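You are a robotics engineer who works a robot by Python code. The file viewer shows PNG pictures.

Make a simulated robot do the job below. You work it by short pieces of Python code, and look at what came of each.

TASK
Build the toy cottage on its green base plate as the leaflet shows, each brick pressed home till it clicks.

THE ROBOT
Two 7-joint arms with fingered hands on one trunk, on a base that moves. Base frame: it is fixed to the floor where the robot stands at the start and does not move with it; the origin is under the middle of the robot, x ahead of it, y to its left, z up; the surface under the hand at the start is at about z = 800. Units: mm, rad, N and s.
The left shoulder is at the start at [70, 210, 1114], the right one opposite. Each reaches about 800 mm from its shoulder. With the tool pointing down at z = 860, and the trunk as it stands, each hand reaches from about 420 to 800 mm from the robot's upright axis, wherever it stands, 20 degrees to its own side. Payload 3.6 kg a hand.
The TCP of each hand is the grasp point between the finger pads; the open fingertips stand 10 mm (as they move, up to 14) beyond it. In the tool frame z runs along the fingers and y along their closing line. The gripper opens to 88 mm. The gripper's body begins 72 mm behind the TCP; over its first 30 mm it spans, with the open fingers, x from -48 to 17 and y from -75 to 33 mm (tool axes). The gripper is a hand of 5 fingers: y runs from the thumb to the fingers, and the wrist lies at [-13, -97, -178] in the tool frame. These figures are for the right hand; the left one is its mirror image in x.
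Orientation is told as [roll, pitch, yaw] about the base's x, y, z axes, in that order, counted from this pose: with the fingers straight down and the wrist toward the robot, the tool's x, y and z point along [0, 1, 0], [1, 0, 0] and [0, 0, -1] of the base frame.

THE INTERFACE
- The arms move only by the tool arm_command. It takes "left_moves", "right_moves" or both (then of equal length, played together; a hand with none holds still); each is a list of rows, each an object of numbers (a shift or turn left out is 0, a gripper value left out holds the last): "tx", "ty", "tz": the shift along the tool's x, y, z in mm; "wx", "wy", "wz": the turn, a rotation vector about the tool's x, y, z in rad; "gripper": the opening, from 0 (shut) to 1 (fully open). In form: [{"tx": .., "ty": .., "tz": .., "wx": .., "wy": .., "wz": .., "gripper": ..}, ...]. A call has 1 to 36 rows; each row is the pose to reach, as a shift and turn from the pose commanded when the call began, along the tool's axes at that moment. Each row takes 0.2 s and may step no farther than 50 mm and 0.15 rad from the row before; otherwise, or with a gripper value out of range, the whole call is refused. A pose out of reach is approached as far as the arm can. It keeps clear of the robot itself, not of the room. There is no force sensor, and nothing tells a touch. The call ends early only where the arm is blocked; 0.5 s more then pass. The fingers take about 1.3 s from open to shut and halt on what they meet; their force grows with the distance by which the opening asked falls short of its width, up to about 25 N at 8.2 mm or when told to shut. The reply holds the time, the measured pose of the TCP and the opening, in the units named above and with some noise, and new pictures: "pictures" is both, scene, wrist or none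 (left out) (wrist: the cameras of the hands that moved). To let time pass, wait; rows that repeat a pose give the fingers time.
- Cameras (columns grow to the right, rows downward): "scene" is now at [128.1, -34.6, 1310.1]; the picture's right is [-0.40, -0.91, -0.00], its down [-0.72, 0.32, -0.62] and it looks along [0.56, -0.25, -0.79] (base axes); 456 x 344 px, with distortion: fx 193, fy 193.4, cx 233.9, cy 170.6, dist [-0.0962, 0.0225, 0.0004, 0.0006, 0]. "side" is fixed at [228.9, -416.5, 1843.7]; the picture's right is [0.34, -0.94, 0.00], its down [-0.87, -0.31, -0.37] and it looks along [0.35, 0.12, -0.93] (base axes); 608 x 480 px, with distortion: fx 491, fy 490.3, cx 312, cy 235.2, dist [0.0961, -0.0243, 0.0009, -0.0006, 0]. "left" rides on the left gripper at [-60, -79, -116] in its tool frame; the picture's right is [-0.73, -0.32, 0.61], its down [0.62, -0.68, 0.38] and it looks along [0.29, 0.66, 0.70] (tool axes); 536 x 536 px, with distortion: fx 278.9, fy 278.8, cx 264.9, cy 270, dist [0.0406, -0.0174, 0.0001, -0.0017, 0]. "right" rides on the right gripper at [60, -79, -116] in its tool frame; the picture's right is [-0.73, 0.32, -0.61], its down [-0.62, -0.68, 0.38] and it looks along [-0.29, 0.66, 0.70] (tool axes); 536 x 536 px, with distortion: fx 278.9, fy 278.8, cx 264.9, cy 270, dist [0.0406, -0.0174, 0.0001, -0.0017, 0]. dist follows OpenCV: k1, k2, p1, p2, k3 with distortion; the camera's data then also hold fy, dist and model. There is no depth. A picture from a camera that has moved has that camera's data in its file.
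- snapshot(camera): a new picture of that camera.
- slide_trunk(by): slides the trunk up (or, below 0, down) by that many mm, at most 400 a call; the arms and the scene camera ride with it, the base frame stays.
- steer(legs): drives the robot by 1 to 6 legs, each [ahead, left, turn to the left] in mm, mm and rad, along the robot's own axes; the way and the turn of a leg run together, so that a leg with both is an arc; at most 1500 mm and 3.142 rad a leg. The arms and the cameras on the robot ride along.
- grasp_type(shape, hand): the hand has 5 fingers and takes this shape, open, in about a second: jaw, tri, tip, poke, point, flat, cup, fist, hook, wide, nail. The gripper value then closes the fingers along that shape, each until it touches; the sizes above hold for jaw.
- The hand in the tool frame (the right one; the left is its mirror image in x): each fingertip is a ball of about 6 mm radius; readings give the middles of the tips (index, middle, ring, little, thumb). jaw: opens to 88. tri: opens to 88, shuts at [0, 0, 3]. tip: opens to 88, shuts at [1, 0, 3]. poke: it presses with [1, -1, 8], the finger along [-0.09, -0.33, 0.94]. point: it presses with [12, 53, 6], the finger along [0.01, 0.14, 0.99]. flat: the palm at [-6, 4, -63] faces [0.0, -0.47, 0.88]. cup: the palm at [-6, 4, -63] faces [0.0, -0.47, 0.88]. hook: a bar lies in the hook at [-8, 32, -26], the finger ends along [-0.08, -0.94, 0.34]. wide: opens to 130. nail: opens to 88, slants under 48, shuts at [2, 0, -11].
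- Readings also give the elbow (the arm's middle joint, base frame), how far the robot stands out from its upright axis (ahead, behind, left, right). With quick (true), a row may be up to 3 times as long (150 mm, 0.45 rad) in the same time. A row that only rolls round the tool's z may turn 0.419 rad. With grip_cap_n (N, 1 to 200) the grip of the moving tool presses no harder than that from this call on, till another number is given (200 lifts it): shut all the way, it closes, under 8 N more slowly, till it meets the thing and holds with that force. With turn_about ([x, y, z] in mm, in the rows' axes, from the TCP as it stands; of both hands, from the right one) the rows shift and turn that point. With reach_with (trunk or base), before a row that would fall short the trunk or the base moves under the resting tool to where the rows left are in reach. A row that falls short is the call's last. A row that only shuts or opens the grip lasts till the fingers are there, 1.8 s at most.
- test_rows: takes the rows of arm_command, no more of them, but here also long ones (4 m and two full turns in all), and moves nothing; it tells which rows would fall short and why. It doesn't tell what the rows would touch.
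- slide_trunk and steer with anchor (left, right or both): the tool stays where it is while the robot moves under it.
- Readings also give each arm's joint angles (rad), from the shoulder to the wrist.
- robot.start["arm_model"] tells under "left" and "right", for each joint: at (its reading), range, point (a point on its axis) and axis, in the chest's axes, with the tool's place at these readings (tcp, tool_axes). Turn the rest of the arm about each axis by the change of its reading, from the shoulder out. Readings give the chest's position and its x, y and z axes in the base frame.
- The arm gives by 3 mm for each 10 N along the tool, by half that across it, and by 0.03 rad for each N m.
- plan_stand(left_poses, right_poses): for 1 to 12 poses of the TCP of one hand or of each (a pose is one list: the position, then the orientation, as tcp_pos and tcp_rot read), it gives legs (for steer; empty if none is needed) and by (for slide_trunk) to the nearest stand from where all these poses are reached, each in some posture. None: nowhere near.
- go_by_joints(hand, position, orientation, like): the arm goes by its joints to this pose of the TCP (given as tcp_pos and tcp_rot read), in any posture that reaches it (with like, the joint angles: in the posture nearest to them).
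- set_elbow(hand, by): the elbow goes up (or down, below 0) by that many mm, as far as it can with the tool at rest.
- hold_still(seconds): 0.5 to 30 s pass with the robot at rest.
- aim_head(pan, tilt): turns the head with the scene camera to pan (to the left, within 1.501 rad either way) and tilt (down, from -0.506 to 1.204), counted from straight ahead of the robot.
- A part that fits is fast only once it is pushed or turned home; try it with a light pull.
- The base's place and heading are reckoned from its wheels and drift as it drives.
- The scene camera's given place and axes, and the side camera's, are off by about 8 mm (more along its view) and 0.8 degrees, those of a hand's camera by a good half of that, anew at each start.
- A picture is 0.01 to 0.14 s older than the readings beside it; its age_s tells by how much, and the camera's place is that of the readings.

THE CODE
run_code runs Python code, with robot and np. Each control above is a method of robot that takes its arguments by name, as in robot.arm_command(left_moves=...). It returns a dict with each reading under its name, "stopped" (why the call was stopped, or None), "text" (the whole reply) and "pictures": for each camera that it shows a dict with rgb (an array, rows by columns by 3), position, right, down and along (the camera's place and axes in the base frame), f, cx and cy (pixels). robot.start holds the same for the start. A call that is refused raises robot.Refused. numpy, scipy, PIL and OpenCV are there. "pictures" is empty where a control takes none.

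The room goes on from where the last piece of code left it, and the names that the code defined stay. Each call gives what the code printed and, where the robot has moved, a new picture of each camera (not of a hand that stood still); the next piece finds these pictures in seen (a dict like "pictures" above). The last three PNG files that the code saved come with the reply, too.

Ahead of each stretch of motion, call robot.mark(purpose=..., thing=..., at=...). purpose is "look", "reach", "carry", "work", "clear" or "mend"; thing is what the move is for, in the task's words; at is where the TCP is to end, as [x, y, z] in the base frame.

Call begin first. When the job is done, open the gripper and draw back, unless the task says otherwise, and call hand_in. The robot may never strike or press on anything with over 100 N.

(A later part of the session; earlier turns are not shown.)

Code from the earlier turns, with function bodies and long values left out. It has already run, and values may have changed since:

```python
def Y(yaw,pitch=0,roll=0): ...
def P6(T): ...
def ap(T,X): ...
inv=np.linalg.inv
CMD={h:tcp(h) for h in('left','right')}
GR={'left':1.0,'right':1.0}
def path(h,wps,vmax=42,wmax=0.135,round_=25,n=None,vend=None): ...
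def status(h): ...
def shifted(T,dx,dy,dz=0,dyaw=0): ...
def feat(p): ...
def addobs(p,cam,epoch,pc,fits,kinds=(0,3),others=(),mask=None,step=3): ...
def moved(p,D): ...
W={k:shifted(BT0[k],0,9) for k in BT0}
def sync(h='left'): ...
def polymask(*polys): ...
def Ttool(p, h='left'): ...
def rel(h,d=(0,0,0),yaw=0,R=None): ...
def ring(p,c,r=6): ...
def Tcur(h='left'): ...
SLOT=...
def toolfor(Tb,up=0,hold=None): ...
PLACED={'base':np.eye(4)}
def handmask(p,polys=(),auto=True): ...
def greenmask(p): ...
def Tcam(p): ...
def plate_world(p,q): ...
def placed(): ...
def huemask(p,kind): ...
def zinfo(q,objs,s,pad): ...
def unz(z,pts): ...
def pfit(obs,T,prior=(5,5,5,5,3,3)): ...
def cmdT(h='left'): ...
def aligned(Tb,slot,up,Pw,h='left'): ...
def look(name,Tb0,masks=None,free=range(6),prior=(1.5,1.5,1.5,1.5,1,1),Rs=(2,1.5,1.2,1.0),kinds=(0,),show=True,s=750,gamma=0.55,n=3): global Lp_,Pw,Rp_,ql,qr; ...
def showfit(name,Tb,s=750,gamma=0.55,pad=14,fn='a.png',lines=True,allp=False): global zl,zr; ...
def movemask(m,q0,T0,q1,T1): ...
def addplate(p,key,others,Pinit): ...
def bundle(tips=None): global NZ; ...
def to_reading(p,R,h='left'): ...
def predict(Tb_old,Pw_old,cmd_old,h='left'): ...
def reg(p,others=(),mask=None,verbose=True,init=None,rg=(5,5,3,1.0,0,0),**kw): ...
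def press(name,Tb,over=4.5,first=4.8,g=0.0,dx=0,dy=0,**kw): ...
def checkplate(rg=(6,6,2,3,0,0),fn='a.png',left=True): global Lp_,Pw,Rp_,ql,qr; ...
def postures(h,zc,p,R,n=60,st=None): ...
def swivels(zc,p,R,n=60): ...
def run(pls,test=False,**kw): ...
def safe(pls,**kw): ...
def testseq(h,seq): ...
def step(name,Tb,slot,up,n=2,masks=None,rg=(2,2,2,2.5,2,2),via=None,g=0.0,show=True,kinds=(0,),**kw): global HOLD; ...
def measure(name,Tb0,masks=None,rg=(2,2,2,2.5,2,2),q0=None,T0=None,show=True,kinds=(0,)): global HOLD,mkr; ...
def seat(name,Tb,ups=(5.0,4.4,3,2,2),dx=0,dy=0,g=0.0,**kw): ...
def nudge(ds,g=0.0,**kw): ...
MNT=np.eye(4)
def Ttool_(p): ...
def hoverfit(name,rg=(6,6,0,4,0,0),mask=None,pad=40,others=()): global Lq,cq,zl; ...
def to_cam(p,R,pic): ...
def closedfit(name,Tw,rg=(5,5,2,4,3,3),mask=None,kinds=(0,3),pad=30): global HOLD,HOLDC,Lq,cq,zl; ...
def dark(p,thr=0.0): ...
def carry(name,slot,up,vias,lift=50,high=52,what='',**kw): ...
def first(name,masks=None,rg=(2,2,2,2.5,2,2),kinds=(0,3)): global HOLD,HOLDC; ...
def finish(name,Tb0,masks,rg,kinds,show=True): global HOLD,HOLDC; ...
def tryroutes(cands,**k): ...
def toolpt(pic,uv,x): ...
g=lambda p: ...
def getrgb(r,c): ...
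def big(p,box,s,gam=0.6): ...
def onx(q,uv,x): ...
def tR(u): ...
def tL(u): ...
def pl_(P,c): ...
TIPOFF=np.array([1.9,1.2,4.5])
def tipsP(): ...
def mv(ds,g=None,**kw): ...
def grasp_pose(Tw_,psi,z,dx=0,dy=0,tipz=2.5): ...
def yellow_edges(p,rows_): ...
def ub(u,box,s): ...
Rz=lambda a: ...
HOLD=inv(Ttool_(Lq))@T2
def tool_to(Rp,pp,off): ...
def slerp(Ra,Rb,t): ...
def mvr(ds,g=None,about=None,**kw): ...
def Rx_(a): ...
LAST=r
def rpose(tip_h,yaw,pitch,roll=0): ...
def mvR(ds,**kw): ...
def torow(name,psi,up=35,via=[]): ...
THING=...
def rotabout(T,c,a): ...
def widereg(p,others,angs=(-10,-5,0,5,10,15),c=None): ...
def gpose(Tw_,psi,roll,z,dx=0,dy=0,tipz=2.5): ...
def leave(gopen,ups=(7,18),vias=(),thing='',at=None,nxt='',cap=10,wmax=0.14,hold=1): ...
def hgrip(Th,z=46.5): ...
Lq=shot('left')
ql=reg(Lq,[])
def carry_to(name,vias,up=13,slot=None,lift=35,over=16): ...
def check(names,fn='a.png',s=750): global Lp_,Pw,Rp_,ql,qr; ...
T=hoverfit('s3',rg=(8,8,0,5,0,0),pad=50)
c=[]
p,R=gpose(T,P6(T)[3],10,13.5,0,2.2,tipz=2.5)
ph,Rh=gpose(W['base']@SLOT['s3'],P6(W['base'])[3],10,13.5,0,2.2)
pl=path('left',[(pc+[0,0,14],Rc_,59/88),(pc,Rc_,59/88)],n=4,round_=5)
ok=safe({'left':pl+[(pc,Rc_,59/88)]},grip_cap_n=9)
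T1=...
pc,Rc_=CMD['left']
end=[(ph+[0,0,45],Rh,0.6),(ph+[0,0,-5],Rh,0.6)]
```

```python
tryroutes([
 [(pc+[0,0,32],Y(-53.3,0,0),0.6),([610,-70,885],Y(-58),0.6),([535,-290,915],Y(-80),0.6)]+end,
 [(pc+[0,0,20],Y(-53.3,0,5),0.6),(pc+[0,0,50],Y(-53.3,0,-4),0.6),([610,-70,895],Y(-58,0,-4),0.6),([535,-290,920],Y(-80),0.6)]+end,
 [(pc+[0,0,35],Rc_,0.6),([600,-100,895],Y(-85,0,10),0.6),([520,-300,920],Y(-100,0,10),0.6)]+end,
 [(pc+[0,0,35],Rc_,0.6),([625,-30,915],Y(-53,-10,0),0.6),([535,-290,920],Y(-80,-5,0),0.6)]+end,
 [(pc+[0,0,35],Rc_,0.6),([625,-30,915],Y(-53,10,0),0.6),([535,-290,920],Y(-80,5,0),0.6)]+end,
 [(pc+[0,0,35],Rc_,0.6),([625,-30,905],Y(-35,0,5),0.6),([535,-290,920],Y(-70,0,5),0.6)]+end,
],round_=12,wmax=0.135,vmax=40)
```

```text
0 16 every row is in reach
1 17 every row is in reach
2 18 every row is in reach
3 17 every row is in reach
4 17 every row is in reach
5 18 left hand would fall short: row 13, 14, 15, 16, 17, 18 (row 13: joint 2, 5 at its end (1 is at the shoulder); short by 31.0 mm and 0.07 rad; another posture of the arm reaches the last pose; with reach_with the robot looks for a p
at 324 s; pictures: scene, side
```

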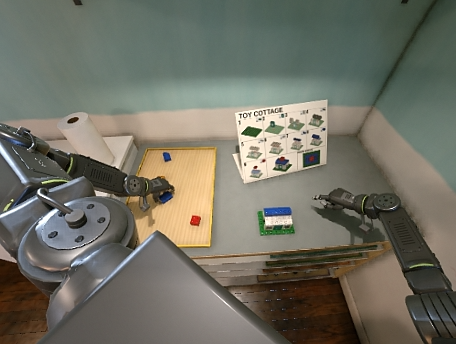

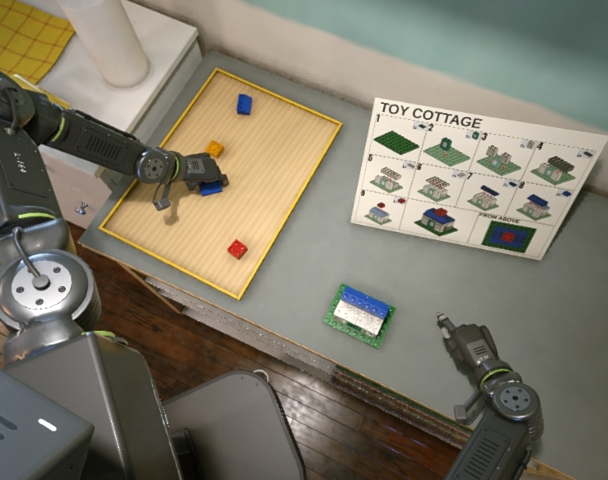

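```python
pc,Rc_=CMD['left']; pc=pc+T1[:3,:3]@np.array([0,1.2,-0.8])
ok=safe({'left':[(pc,Rc_,59/88),(pc,Rc_,0.0)]},grip_cap_n=9)
T2=closedfit('s3',T1,rg=(4,4,0.5,4,3,2),pad=45)
print('true tips',ap(inv(HOLD),np.array(LAST['left_fingertips'])+TIPOFF)[[0,4]].round(1))
```

```text
2 rows: every row is in reach
left fingertips at the last pose, as now bent (base frame): [[654.0, -36.0, 819.0], [630.0, -5.0, 862.0], [639.0, 5.0, 873.0], [645.0, 11.0, 879.0], [611.0, 21.0, 820.0]]
left at [630.7  -7.8 822.5] rpy [  9.68  -0.06 -53.17] err [-0.5  0.  -1.7] [0.08 0.17 0.34] open 42.6 q [ 1.28  1.68 -2.37  1.7   2.02  0.21 -0.74] chest z 1278.9 t 325.7
fit [631.32  -7.45 803.23 -53.22  -1.13   0.09] n [181] med 0.14
tips in brick frame [[26.1, -0.6, 17.3], [-3.2, -1.0, 62.7], [-6.7, 10.8, 73.0], [-7.8, 18.9, 79.4], [-28.5, -0.9, 17.9]]
true tips [[ 27.3   2.1  13.3]
 [-27.3   1.8  13.9]]
at 326 s; pictures: scene, left, side, a.png
```

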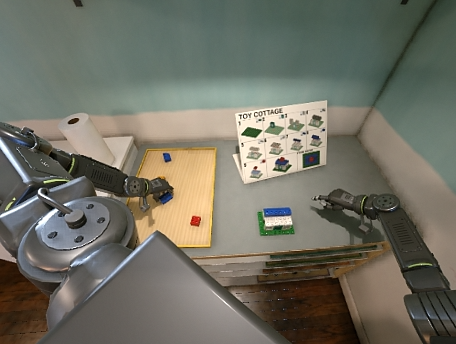

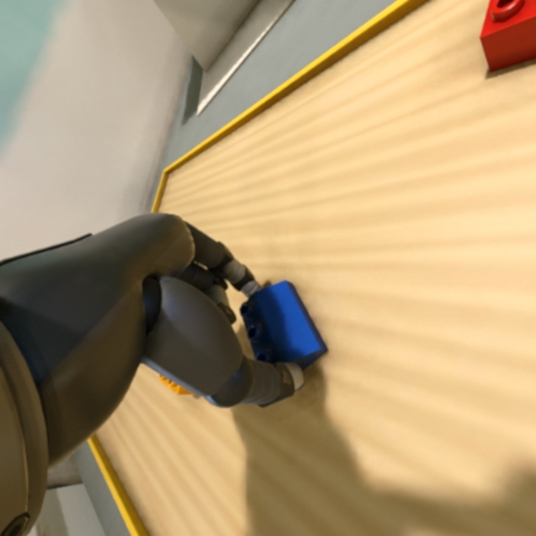

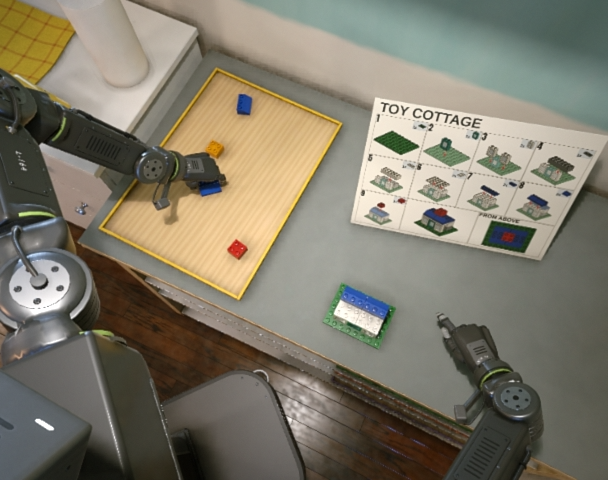

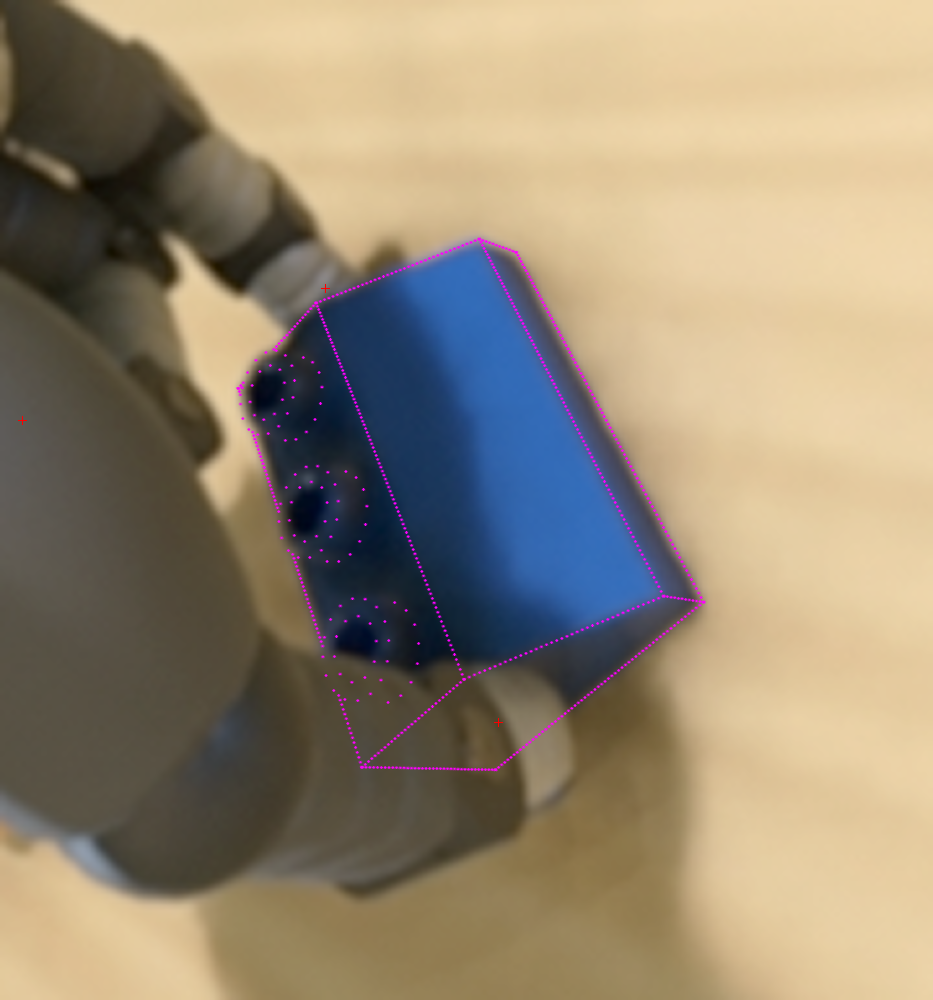

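```python
p1,R1=toolfor(W['base']@shifted(SLOT['s3'],0,-5),14)
p0,R0_=CMD['left']
robot.mark(purpose='carry',thing=THING['s3'],at=(p1-[0,0,14]).round(0).tolist())
pl0=[(p0+[0,0,7],R0_,0.0)]
sv=CMD['left']; CMD['left']=pl0[-1][:2]
pl=path('left',[(p0+[0,0,34],Y(-53.3,0,0),0.0),([610,-70,888],Y(-58),0.0),([525,-295,922],Y(-80),0.0),(p1+[0,0,32],R1,0.0),(p1+[0,0,2],R1,0.0)],wmax=0.135,vmax=40,round_=12)
CMD['left']=sv
ok=safe({'left':pl0+pl})
if ok:
    Tb=first('s3',rg=(3,3,3,3,3,3))
    print(P6(Tb).round(2)); print(tipsP()[[0,4]].round(1), ap(inv(Tb),tipsP()[[0,4]]).round(1))
```

```text
17 rows: every row is in reach
left fingertips at the last pose, as now bent (base frame): [[446.0, -479.0, 877.0], [447.0, -450.0, 923.0], [459.0, -448.0, 933.0], [467.0, -448.0, 939.0], [450.0, -425.0, 879.0]]
left at [ 447.2 -451.7  881.2] rpy [ 10.83   0.23 -94.88] err [ 1.3  0.3 -2.6] [0.2  0.06 0.28] open 41.6 q [ 0.73  0.74 -1.26  1.91  0.54 -0.91  0.3 ] chest z 1278.8 t 330.5
reg left [ 0.03  0.02 -0.02 -0.01  0.01 -0.01] n 1242 med 0.34
reg right [-0.    0.01 -0.   -0.   -0.   -0.  ] n 1353 med 0.19
plate [ 468.31 -430.41  798.51  -95.1    -0.19    0.11] [ 468.29 -429.64  795.64  -95.3    -0.07   -0.07]
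rigid [ 25.52 -20.08  61.86   0.1    0.16  -0.03]
fit [ 24.57 -19.89  63.     0.62   1.19   0.54] n [177, 176] med 0.33
tips [[0.0, 26.4, 2.8], [6.8, -2.5, -49.9], [-0.9, -27.7, 2.3]] reg tilt [-0.19  0.11]
split 686
[ 24.57 -19.89  63.     0.62   1.19   0.54]
[[ 52.3 -17.2  75.4]
 [ -1.8 -18.4  75.7]] [[ 27.7   2.7  12.6]
 [-26.5   2.1  12.4]]
at 331 s; pictures: scene, left, side, a.png
```

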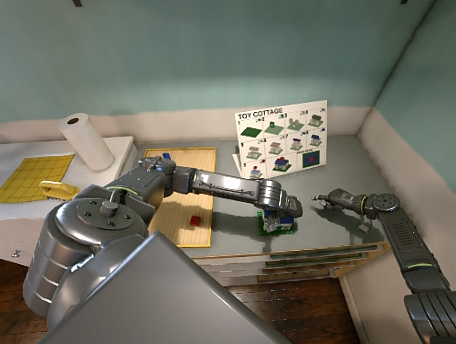

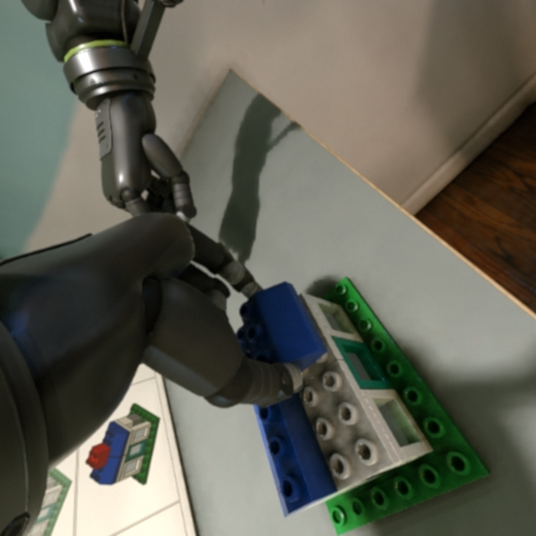

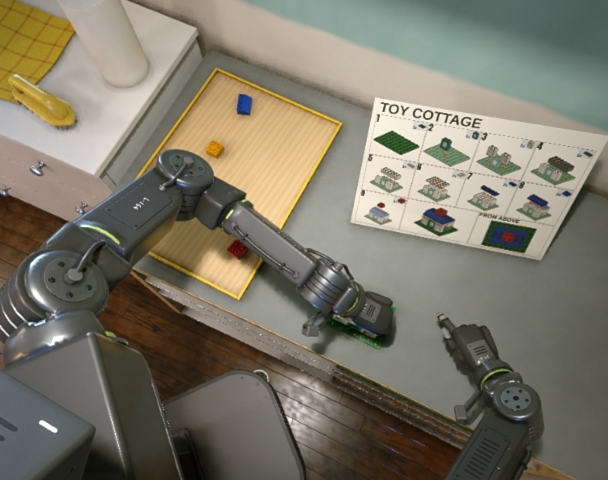

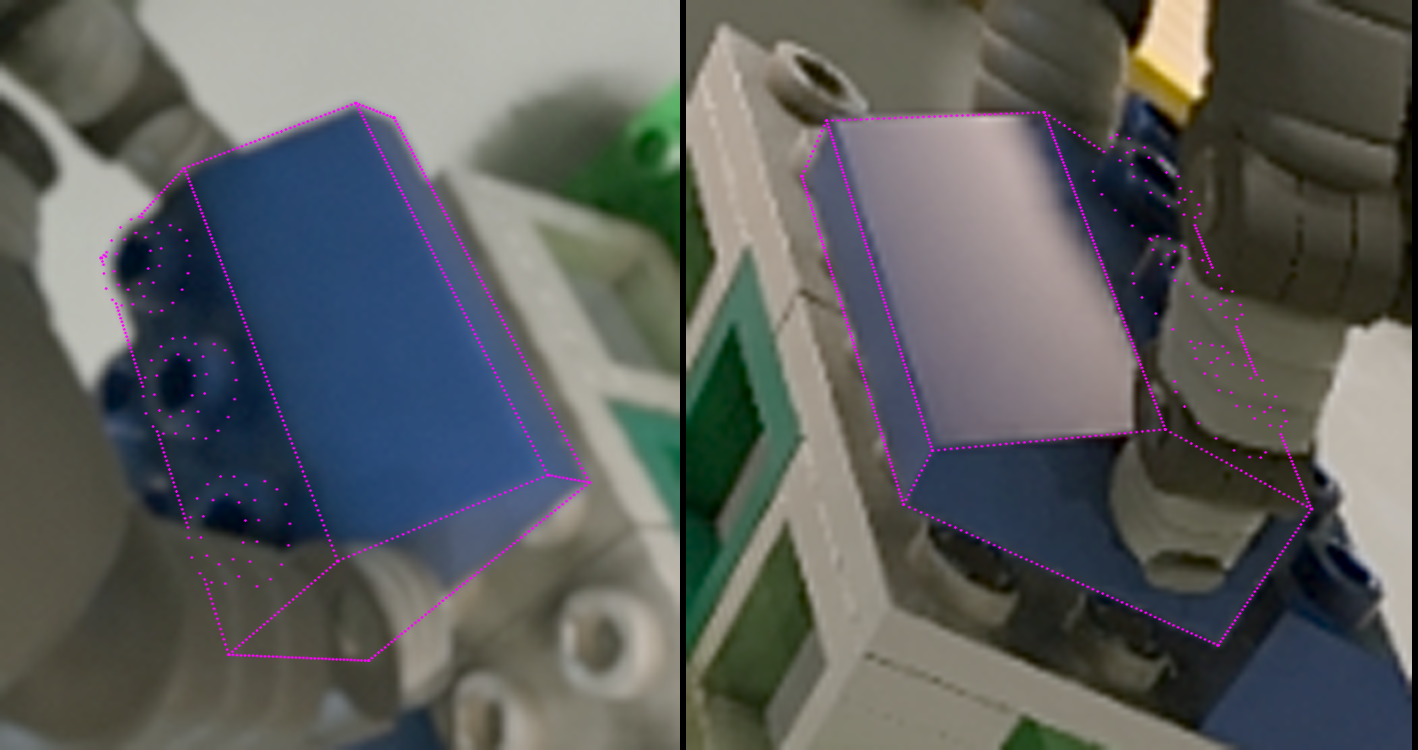

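```python
Tb=step('s3',Tb,shifted(SLOT['s3'],0,-0.6),5.3,n=3,kinds=(0,3))
print(P6(Tb).round(2))
```

```text
3 rows: every row is in reach
left fingertips at the last pose, as now bent (base frame): [[449.0, -478.0, 871.0], [450.0, -450.0, 924.0], [463.0, -449.0, 932.0], [472.0, -449.0, 938.0], [455.0, -424.0, 872.0]]
left at [ 451.2 -450.9  875.5] rpy [ 10.14  -0.4  -95.51] err [ 1.5  0.6 -1.8] [ 0.08 -0.43  0.25] open 41.6 q [ 0.72  0.75 -1.26  1.88  0.57 -0.87  0.28] chest z 1278.8 t 331.5
reg left [ 0.02  0.01 -0.01 -0.    0.01 -0.  ] n 1256 med 0.32
reg right [-0.    0.01 -0.   -0.   -0.    0.  ] n 1374 med 0.19
plate [ 469.09 -430.01  798.35  -95.12   -0.36    0.54] [ 468.27 -429.63  795.65  -95.29   -0.11   -0.03]
fit [ 23.52 -15.9   57.32  -0.49  -0.25   0.12] n [178, 171] med 0.29
by rigid hold [ 21.8 -16.   58.   -0.    0.6  -0.4] tips [[0.0, 26.4, 2.8], [6.8, -2.5, -49.9], [-0.9, -27.7, 2.3]]
split 686
[ 23.52 -15.9   57.32  -0.49  -0.25   0.12]
at 332 s; pictures: scene, left, side, a.png
```

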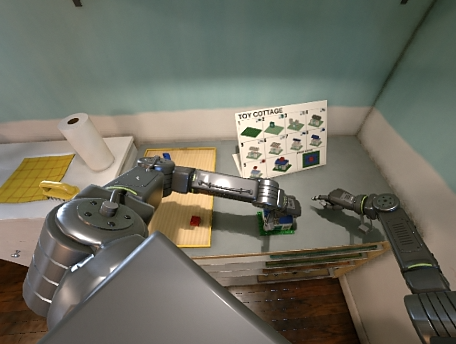

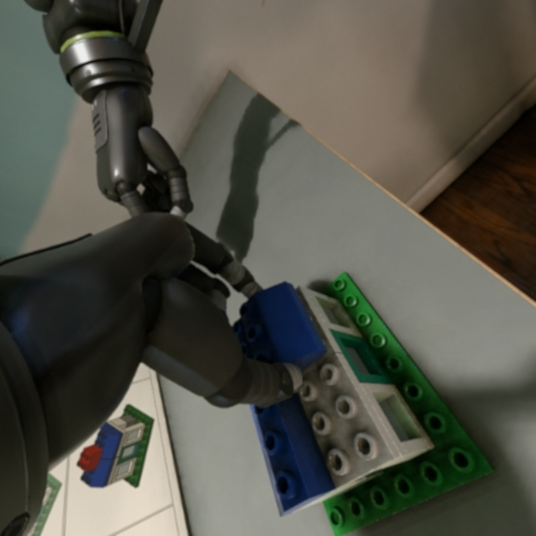

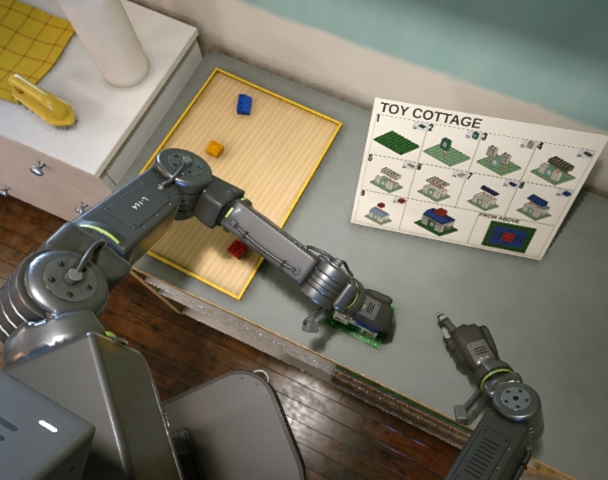

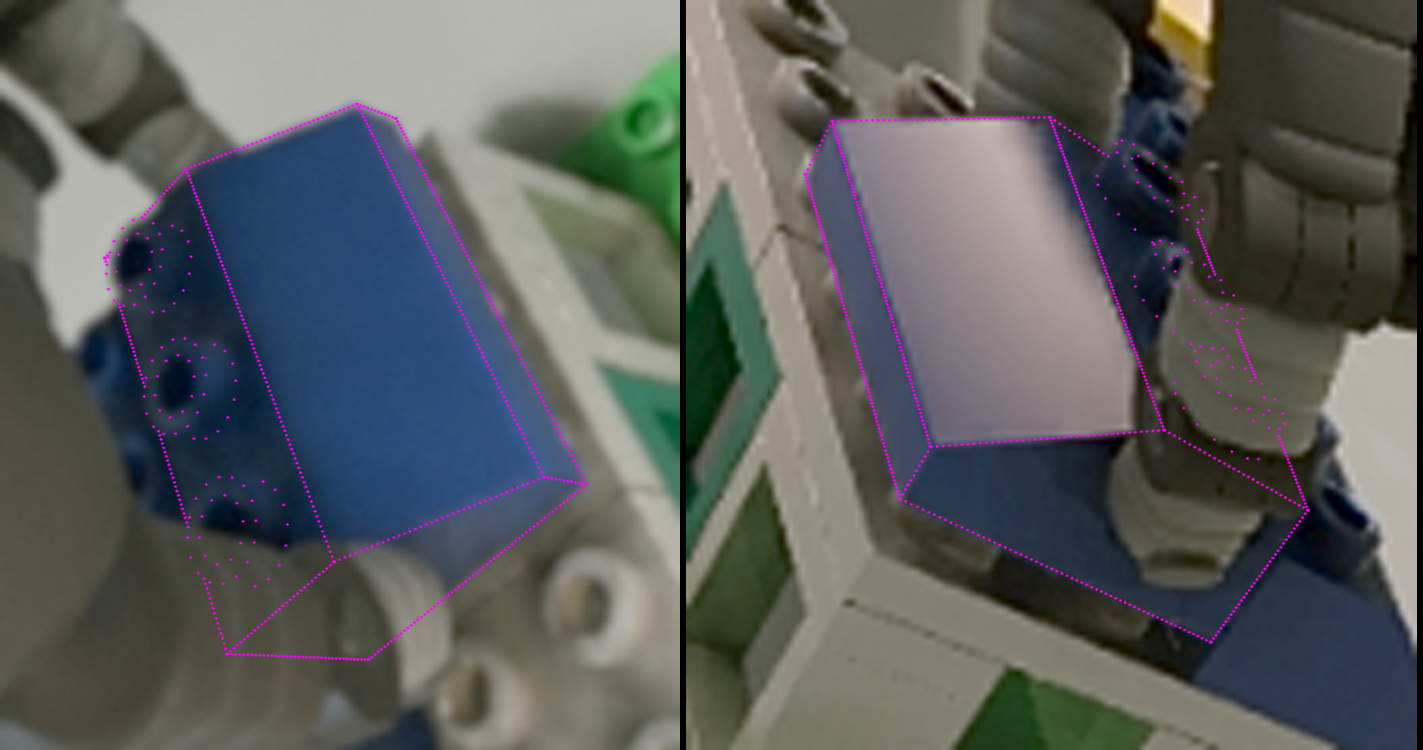

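```python
ok=seat('s3',Tb,ups=(5.2,4.6,3.4,2.0),dx=0.1,dy=0.0)
Tb=measure('s3',shifted(SLOT['s3'],0,0,3.6),kinds=(0,3))
print(P6(Tb).round(2))
```

```text
4 rows: every row is in reach
left fingertips at the last pose, as now bent (base frame): [[449.0, -479.0, 867.0], [450.0, -450.0, 920.0], [463.0, -449.0, 928.0], [472.0, -449.0, 934.0], [454.0, -425.0, 868.0]]
left at [ 450.6 -452.8  872.3] rpy [ 10.03  -0.4  -94.94] err [ 1.2 -0.8 -0.9] [ 0.23 -0.07  0.34] open 41.1 q [ 0.72  0.74 -1.26  1.88  0.56 -0.87  0.29] chest z 1278.9 t 332.5
reg left [ 0.05  0.05 -0.03 -0.02  0.02  0.  ] n 1208 med 0.32
reg right [-0.  0. -0. -0. -0. -0.] n 1389 med 0.2
plate [ 471.02 -429.22  797.5   -94.9    -0.36    0.57] [ 468.41 -429.64  795.55  -95.2    -0.06    0.01]
fit [ 24.   -16.07  54.88  -0.21   1.56  -0.09] n [173, 168] med 0.24
by rigid hold [ 26.4 -18.3  55.   -0.1  -0.4   0.1] tips [[1.1, 26.5, 2.8], [6.8, -2.5, -49.9], [1.2, -28.6, 2.0]]
split 686
[ 24.   -16.07  54.88  -0.21   1.56  -0.09]
at 333 s; pictures: scene, side, a.png
```

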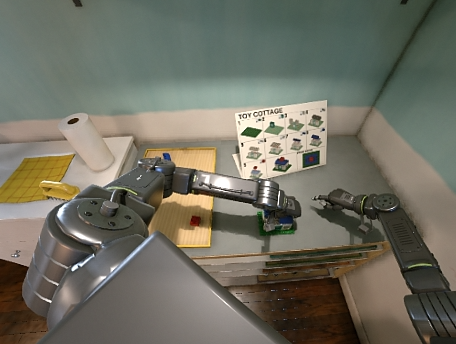

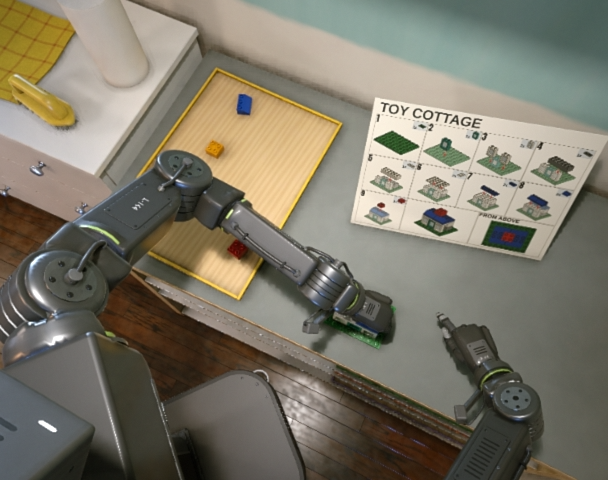

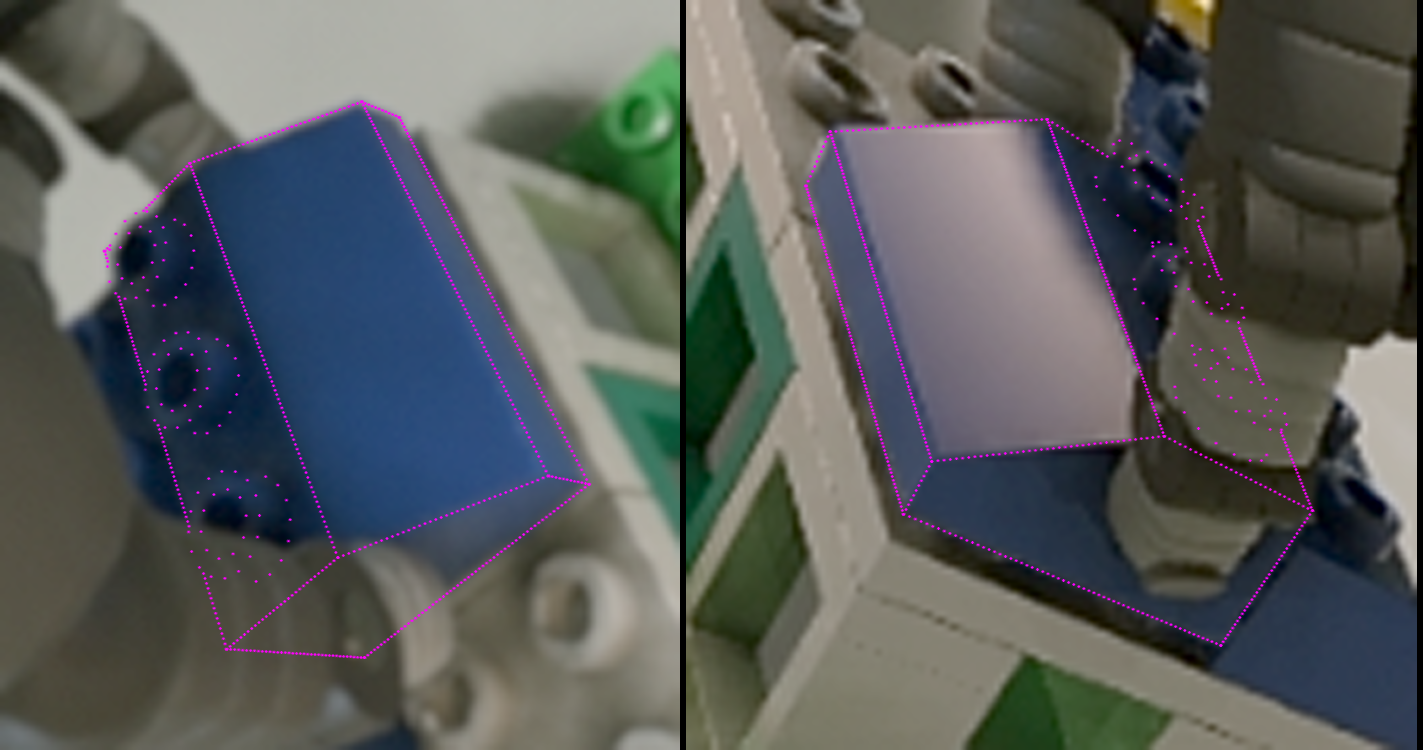

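```python
def to_top(name,ytip,ztip=86.0,gopen=57/88,lift=19,yaw=2.5,dxs=0):
    c_=tipsP()[[0,4]].mean(0)
    off=TIPOFF+np.array([-0.7,-1.0,2.6])
    p,R=tool_to(Y(yaw),[SLOT[name][0,3]+dxs,ytip,ztip],off)
    p0,R0_=CMD['left']
    robot.mark(purpose='reach',thing=THING[name],at=p.round(0).tolist())
    up=np.array([0,0,1.])
    pl=[(p0+up*0.8,R0_,gopen),(p0+up*9,R0_,gopen),(p0+up*lift,slerp(R0_,R,0.3),gopen*0.9)]
    pm=p0+up*lift
    for t,g_ in [(0.4,36/88),(0.75,20/88),(1,8/88)]:
        pl.append((pm+(p+up*1.5-pm)*t,slerp(R0_,R,0.3+0.7*t),g_))
    pl.append((p,R,5/88))
    return safe({'left':pl},grip_cap_n=6)
ok=to_top('s3',-14.0,ztip=86.5,lift=21)
Tb=measure('s3',shifted(SLOT['s3'],0,0,3.6),rg=(1.5,1.5,1.5,2,3,2),kinds=(0,3))
print(P6(Tb).round(2)); print(tipsP()[[0,4]].round(1), ap(inv(Tb),tipsP()[[0,4]]).round(1)); print(P6(Tcam(ql)@inv(MNT)).round(1))
```

```text
7 rows: every row is in reach
left fingertips at the last pose, as now bent (base frame): [[454.0, -479.0, 886.0], [461.0, -452.0, 940.0], [475.0, -451.0, 945.0], [485.0, -450.0, 950.0], [456.0, -425.0, 888.0]]
left at [ 454.2 -452.8  889.2] rpy [ -0.17   0.4  -92.48] err [ 2.3 -0.1 -3.8] [ 0.22 -0.2   0.23] open 7.4 q [ 0.77  0.77 -1.23  1.84  0.84 -0.85  0.23] chest z 1278.8 t 335.4
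reg left [ 0.01 -0.01 -0.    0.    0.   -0.  ] n 1257 med 0.33
reg right [-0.  0. -0. -0. -0. -0.] n 1391 med 0.21
plate [ 469.38 -429.47  797.01  -95.28   -0.15   -0.23] [ 468.4  -429.57  795.53  -95.2    -0.02   -0.07]
fit [ 24.44 -16.22  55.08  -0.24   1.44   0.31] n [193, 210] med 0.31
by rigid hold [ 24.  -14.2  71.9   2.5  -8.8   1.5] tips [[-1.2, 8.2, 2.7], [7.1, -3.1, -39.9], [0.5, -10.7, 2.2]]
split 711
[ 24.44 -16.22  55.08  -0.24   1.44   0.31]
[[ 34.3 -11.7  84.9]
 [ 15.3 -10.9  85.7]] [[ 9.6  5.3 29.8]
 [-9.3  6.  30.4]]
[  25.   -12.9   92.3   92.8 -179.3   -0.1]
at 335 s; pictures: scene, left, side, a.png
```

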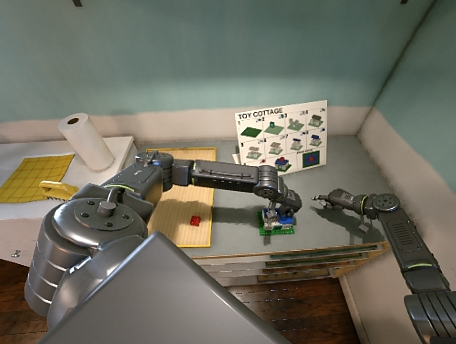

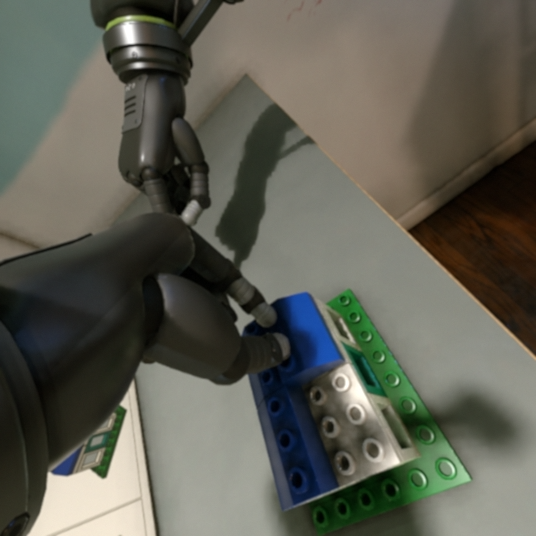

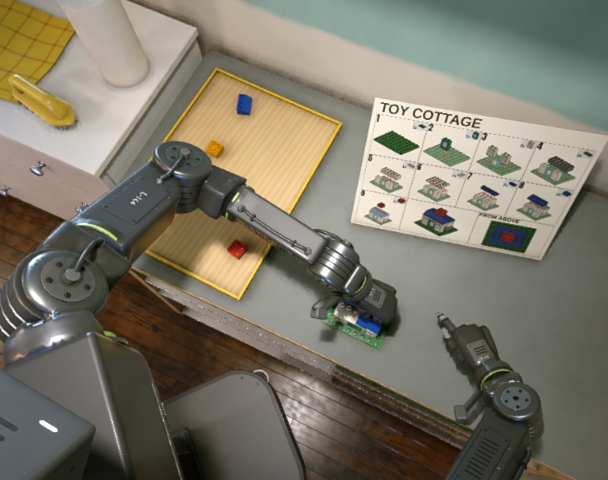

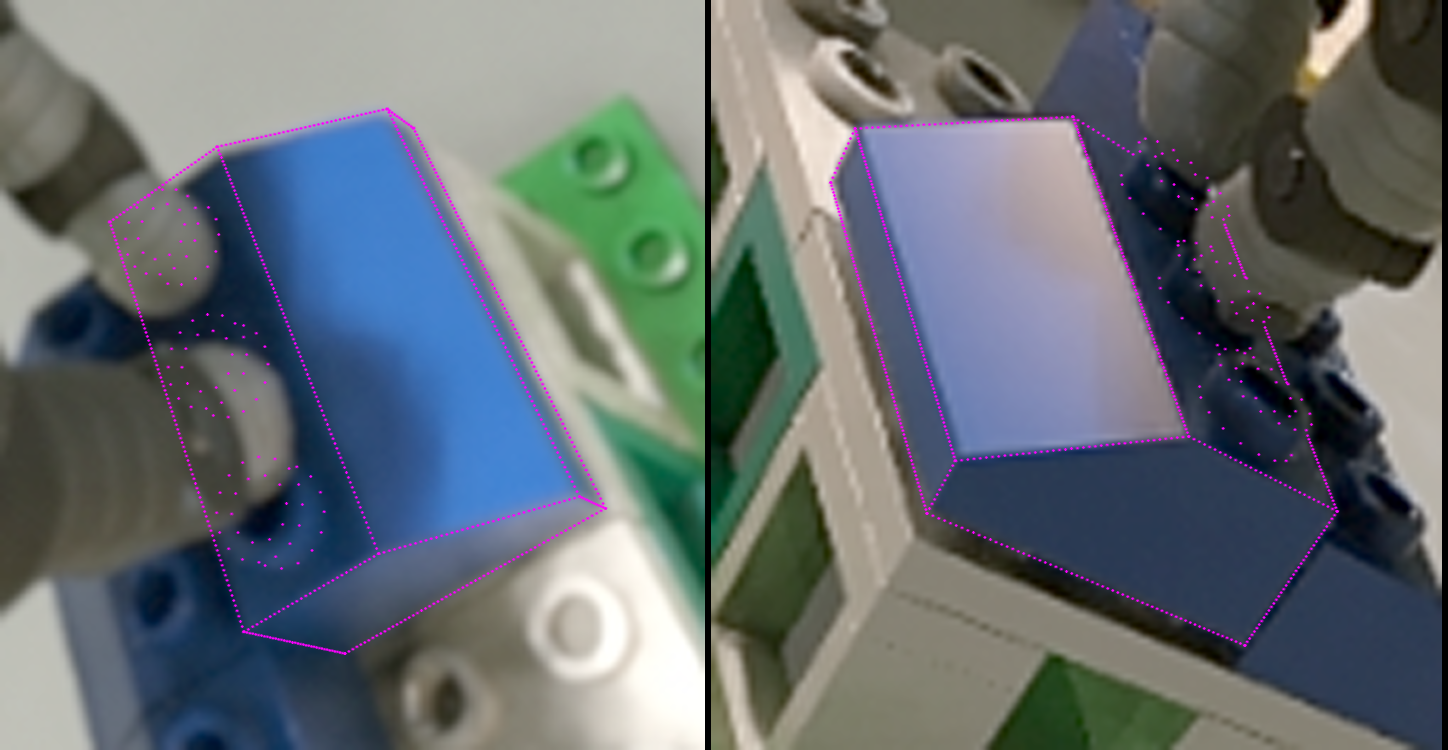

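```python
robot.mark(purpose='work',thing=THING['s3'],at=(CMD['left'][0]+[-3,0,-10]).round(0).tolist())
ok=mv([(-0.7,-3.2,-1.5),(-0.7,-3.3,-4.5),(-0.7,-3.3,-7.5),(-0.7,-3.3,-9.5)])
Tb=measure('s3',shifted(SLOT['s3'],0,0,3.0),rg=(1.0,1.5,2,2,4,2),kinds=(0,3))
print(P6(Tb).round(2)); print(tipsP()[[0,4]].round(1), ap(inv(Tb),tipsP()[[0,4]]).round(1))
```

```text
4 rows: every row is in reach
left fingertips at the last pose, as now bent (base frame): [[449.0, -460.0, 877.0], [458.0, -450.0, 920.0], [472.0, -448.0, 927.0], [482.0, -447.0, 932.0], [451.0, -441.0, 878.0]]
left at [ 451.1 -451.6  882. ] rpy [ -0.06   0.23 -92.48] err [ 2.4  0.2 -1.5] [ 0.04 -0.3   0.23] open 7.6 q [ 0.75  0.76 -1.23  1.84  0.81 -0.84  0.24] chest z 1278.0 t 336.8
reg left [-0.02 -0.01  0.03  0.01 -0.01  0.01] n 1218 med 0.3
reg right [-0.01  0.   -0.   -0.   -0.   -0.  ] n 1394 med 0.2
plate [ 469.21 -429.4   797.12  -95.34    0.09   -0.46] [ 468.37 -429.72  795.69  -95.21   -0.     -0.03]
fit [ 24.28 -16.32  54.58   0.    -1.68  -0.48] n [158, 179] med 0.28
by rigid hold [ 23.9 -18.9  47.7  -0.2   1.3   0.4] tips [[-0.6, 6.5, 1.1], [7.1, -3.1, -39.9], [0.0, -8.2, 2.3]]
split 694
[ 24.28 -16.32  54.58   0.    -1.68  -0.48]
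[[ 32.1 -14.7  79. ]
 [ 17.3 -14.9  78. ]] [[ 8.   0.9 24.4]
 [-6.7  0.8 23.5]]
at 337 s; pictures: scene, left, side, a.png
```

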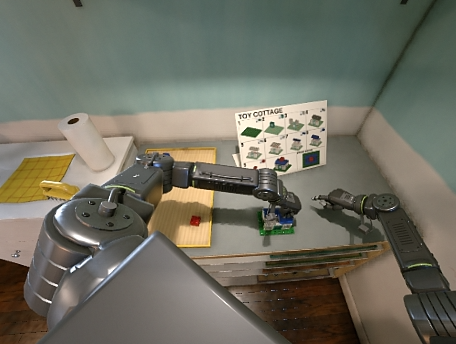

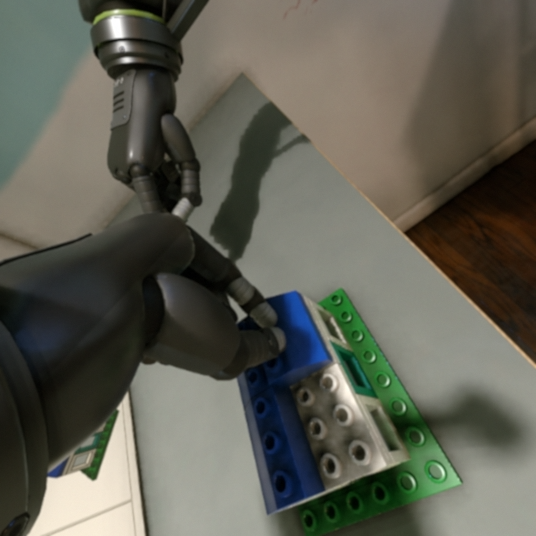

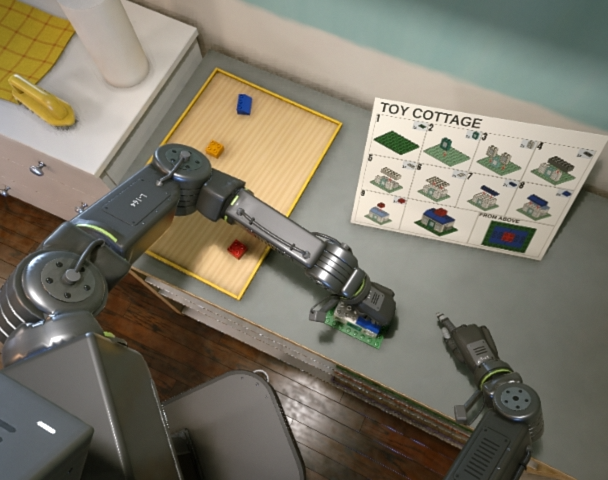

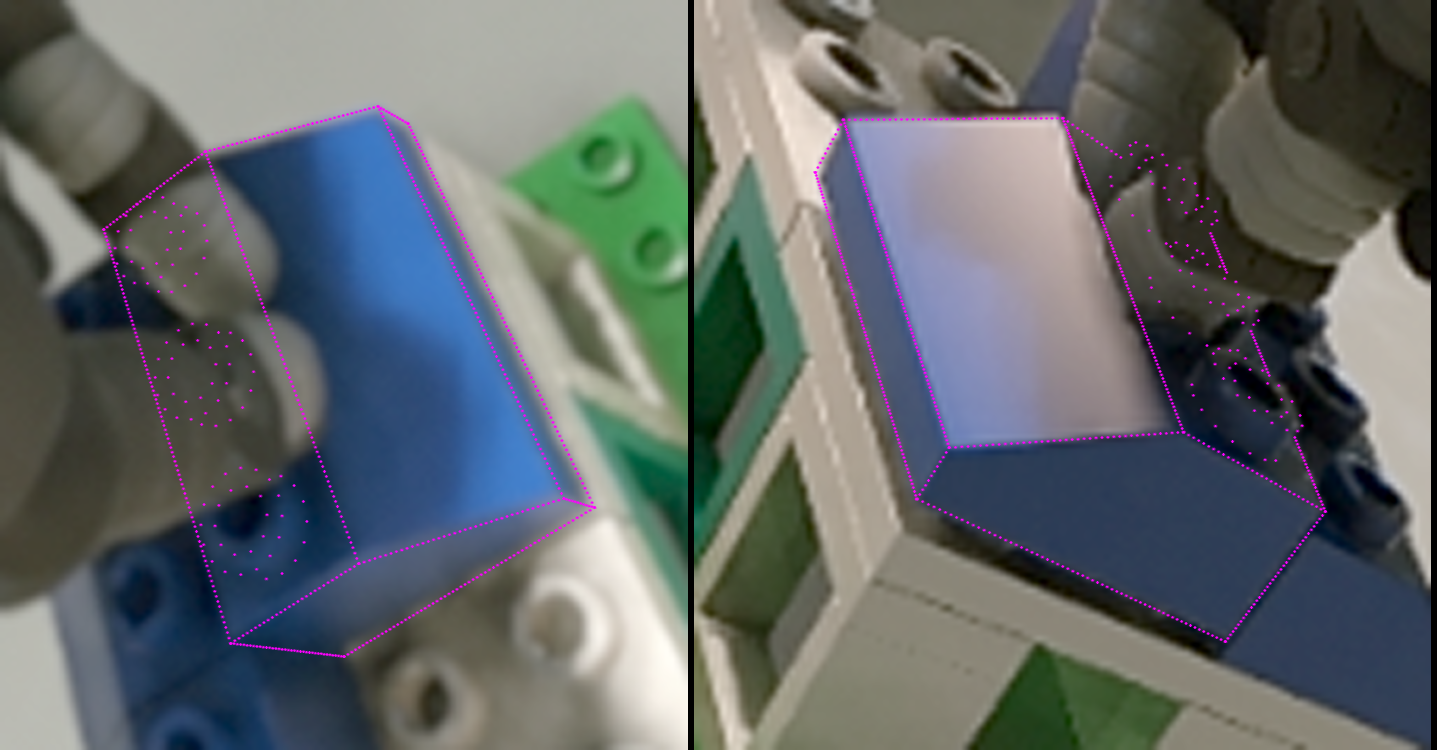

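```python
ok=mv([(0,-0.7,-2.5),(0,-1.1,-6),(0,-1.2,-9.5),(0,-1.2,-12.5),(0,-1.2,-12.5)],grip_cap_n=6)
Tb=measure('s3',shifted(SLOT['s3'],0,0,0.8),rg=(1.0,1.5,2.5,2,5,2),kinds=(0,3))
print(P6(Tb).round(2)); print(tipsP()[[0,4]].round(1), ap(inv(Tb),tipsP()[[0,4]]).round(1))
```

```text
5 rows: every row is in reach
left fingertips at the last pose, as now bent (base frame): [[448.0, -458.0, 866.0], [457.0, -450.0, 908.0], [471.0, -448.0, 915.0], [480.0, -447.0, 920.0], [450.0, -444.0, 866.0]]
left at [ 448.9 -451.9  878.4] rpy [  0.     0.11 -92.48] err [ 1.4 -0.1  7.4] [-0.07 -0.35  0.23] open 5.0 q [ 0.75  0.75 -1.23  1.82  0.81 -0.83  0.23] chest z 1277.3 t 338.5
reg left [ 0.09 -0.03 -0.04  0.    0.03 -0.01] n 1228 med 0.3
reg right [ 0.   -0.01  0.    0.    0.    0.  ] n 1417 med 0.22
plate [ 468.58 -429.07  798.26  -95.3    -0.07   -0.33] [ 468.99 -429.84  795.65  -95.21   -0.03   -0.06]
fit [ 24.59 -16.09  51.71  -0.11  -0.15   0.46] n [153, 177] med 0.28
by rigid hold [ 24.9 -17.9  49.8  -0.   -1.5  -0.7] tips [[-0.9, 5.4, 2.9], [7.1, -3.1, -39.9], [0.8, -6.7, 2.2]]
split 684
[ 24.59 -16.09  51.71  -0.11  -0.15   0.46]
[[ 31.8 -16.9  73.9]
 [ 19.7 -15.8  74.7]] [[ 7.1 -0.8 22.2]
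 [-5.1  0.2 22.9]]
at 338 s; pictures: scene, left, side, a.png
```

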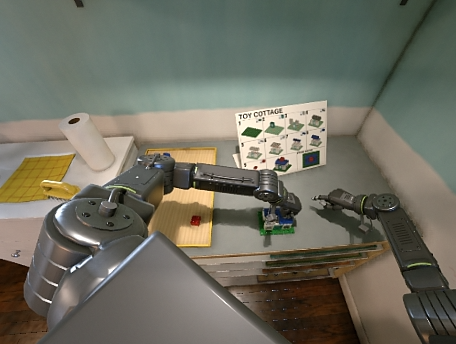

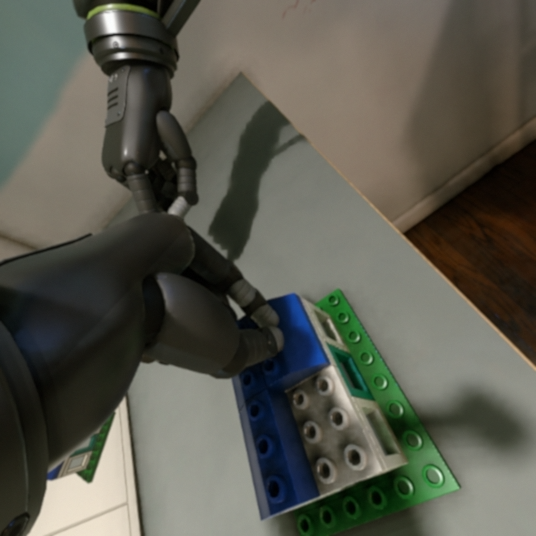

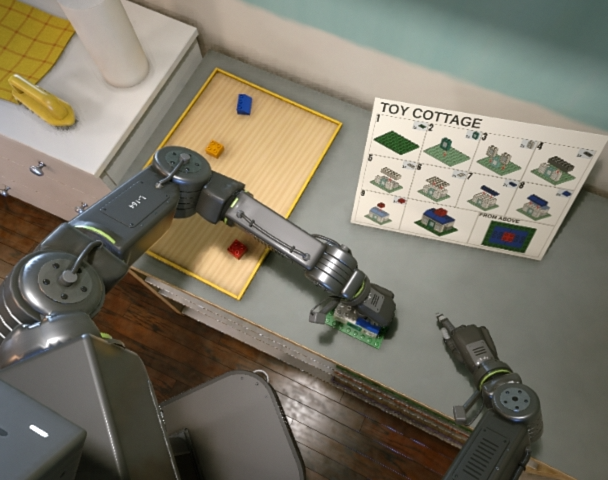

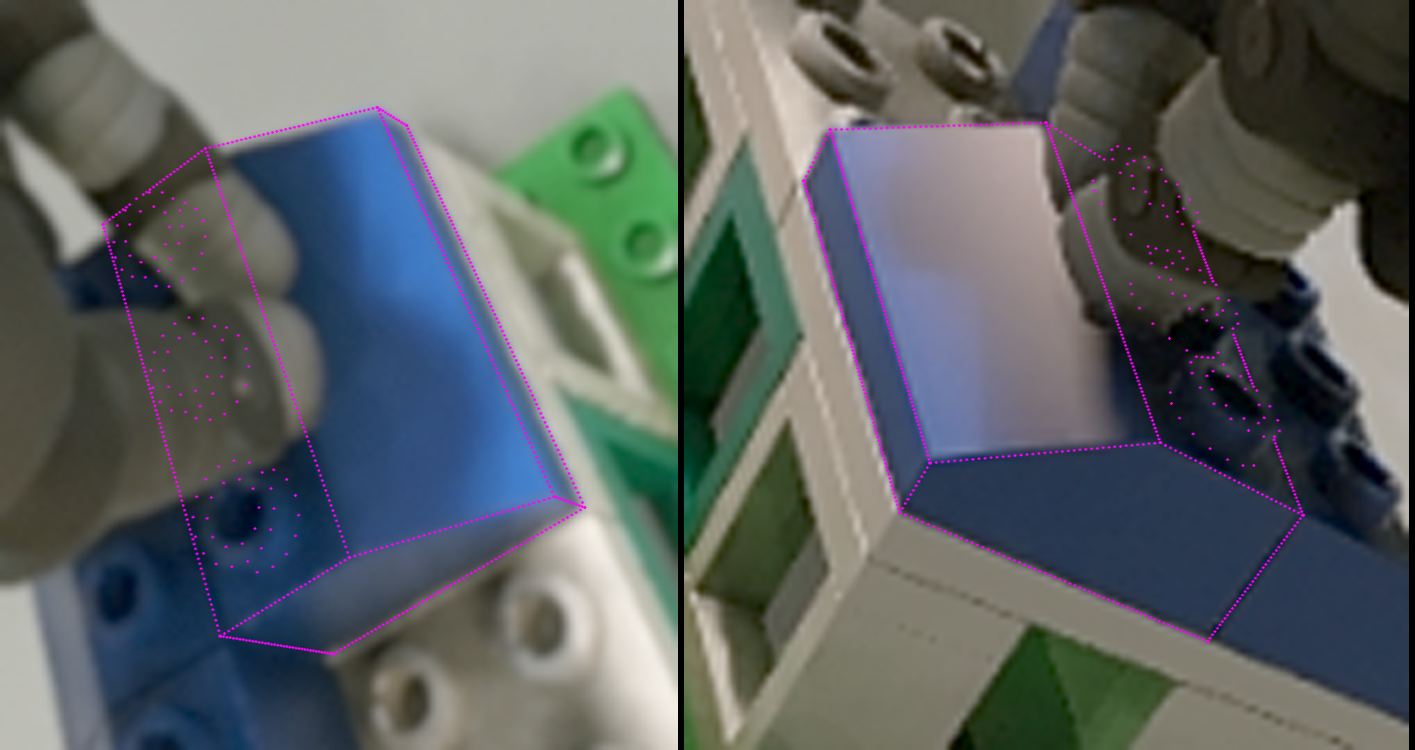

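```python
PLACED['s3']=SLOT['s3'].copy()
p0,R0_=CMD['left']
for roll in (0,8):
    p,R=gpose(W['s1'],15.8,roll,14,0,1)
    tryroutes([[(p0+[0,0,55],R0_,0.2),([560,-290,915],Y(-60),0.5),([760,-80,890],Y(0,0,roll),60/88),(p+[0,0,31],R,60/88),(p+[5,0,-3],R,60/88)]],wmax=0.14,round_=18)
```

```text
0 19 every row is in reach
0 19 left hand would fall short: row 19 (row 19: the arm is stretched; short by 9.0 mm and 0.0 rad; the last pose is in reach with the trunk moved by -150.0 mm; with reach_with the robot looks for a place from which the rows are in rea
at 338 s; pictures: scene, side
```

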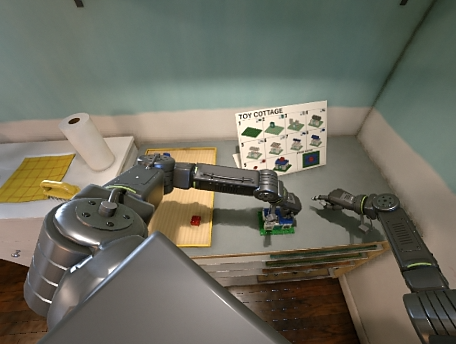

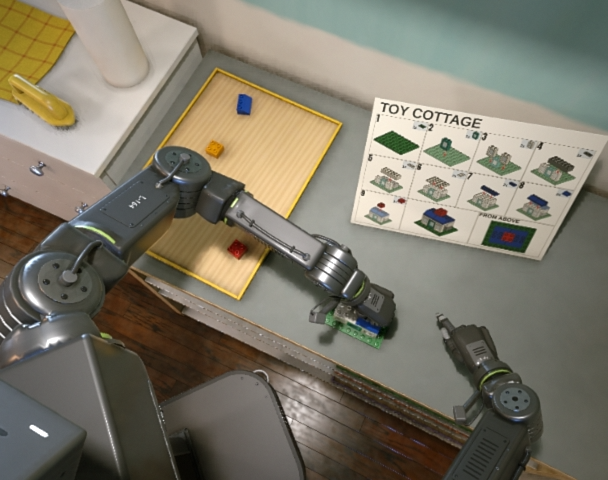

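```python
p,R=gpose(W['s1'],15.8,0,14,0,1)
robot.mark(purpose='reach',thing=THING['s1'],at=p.round(0).tolist())
pl0=[(p0+[0,0,7],R0_,5/88),(p0+[0,0,17],R0_,9/88)]
sv=CMD['left']; gv=GR['left']; CMD['left']=pl0[-1][:2]; GR['left']=9/88
pl=path('left',[(p0+[0,0,48],R0_,0.2),([560,-290,915],Y(-60),0.5),([760,-80,890],Y(0),60/88),(p+[0,0,31],R,60/88)],wmax=0.14,round_=18)
CMD['left']=sv; GR['left']=gv
ok=safe({'left':pl0+pl},grip_cap_n=9)
if ok: T=hoverfit('s1',rg=(8,8,0,5,0,0),pad=50)
```

```text
20 rows: every row is in reach
left fingertips at the last pose, as now bent (base frame): [[874.0, 8.0, 851.0], [864.0, 14.0, 894.0], [857.0, 26.0, 901.0], [854.0, 35.0, 907.0], [862.0, 7.0, 852.0]]
left at [868.3   8.  853.2] rpy [ 0.29 -0.29 15.87] err [ 0.1  0.4 -1.4] [ 0.35 -0.2   0.07] open 60.6 q [ 0.62  1.13 -0.98  0.72  0.98 -0.61  0.93] chest z 1275.4 t 343.8
fit [867.75   9.72 802.6   15.72   0.     0.  ] n [221] med 0.11
expected [869.1   8.8 802.6  15.8   0.    0. ]
at 344 s; pictures: scene, left, side, a.png
```

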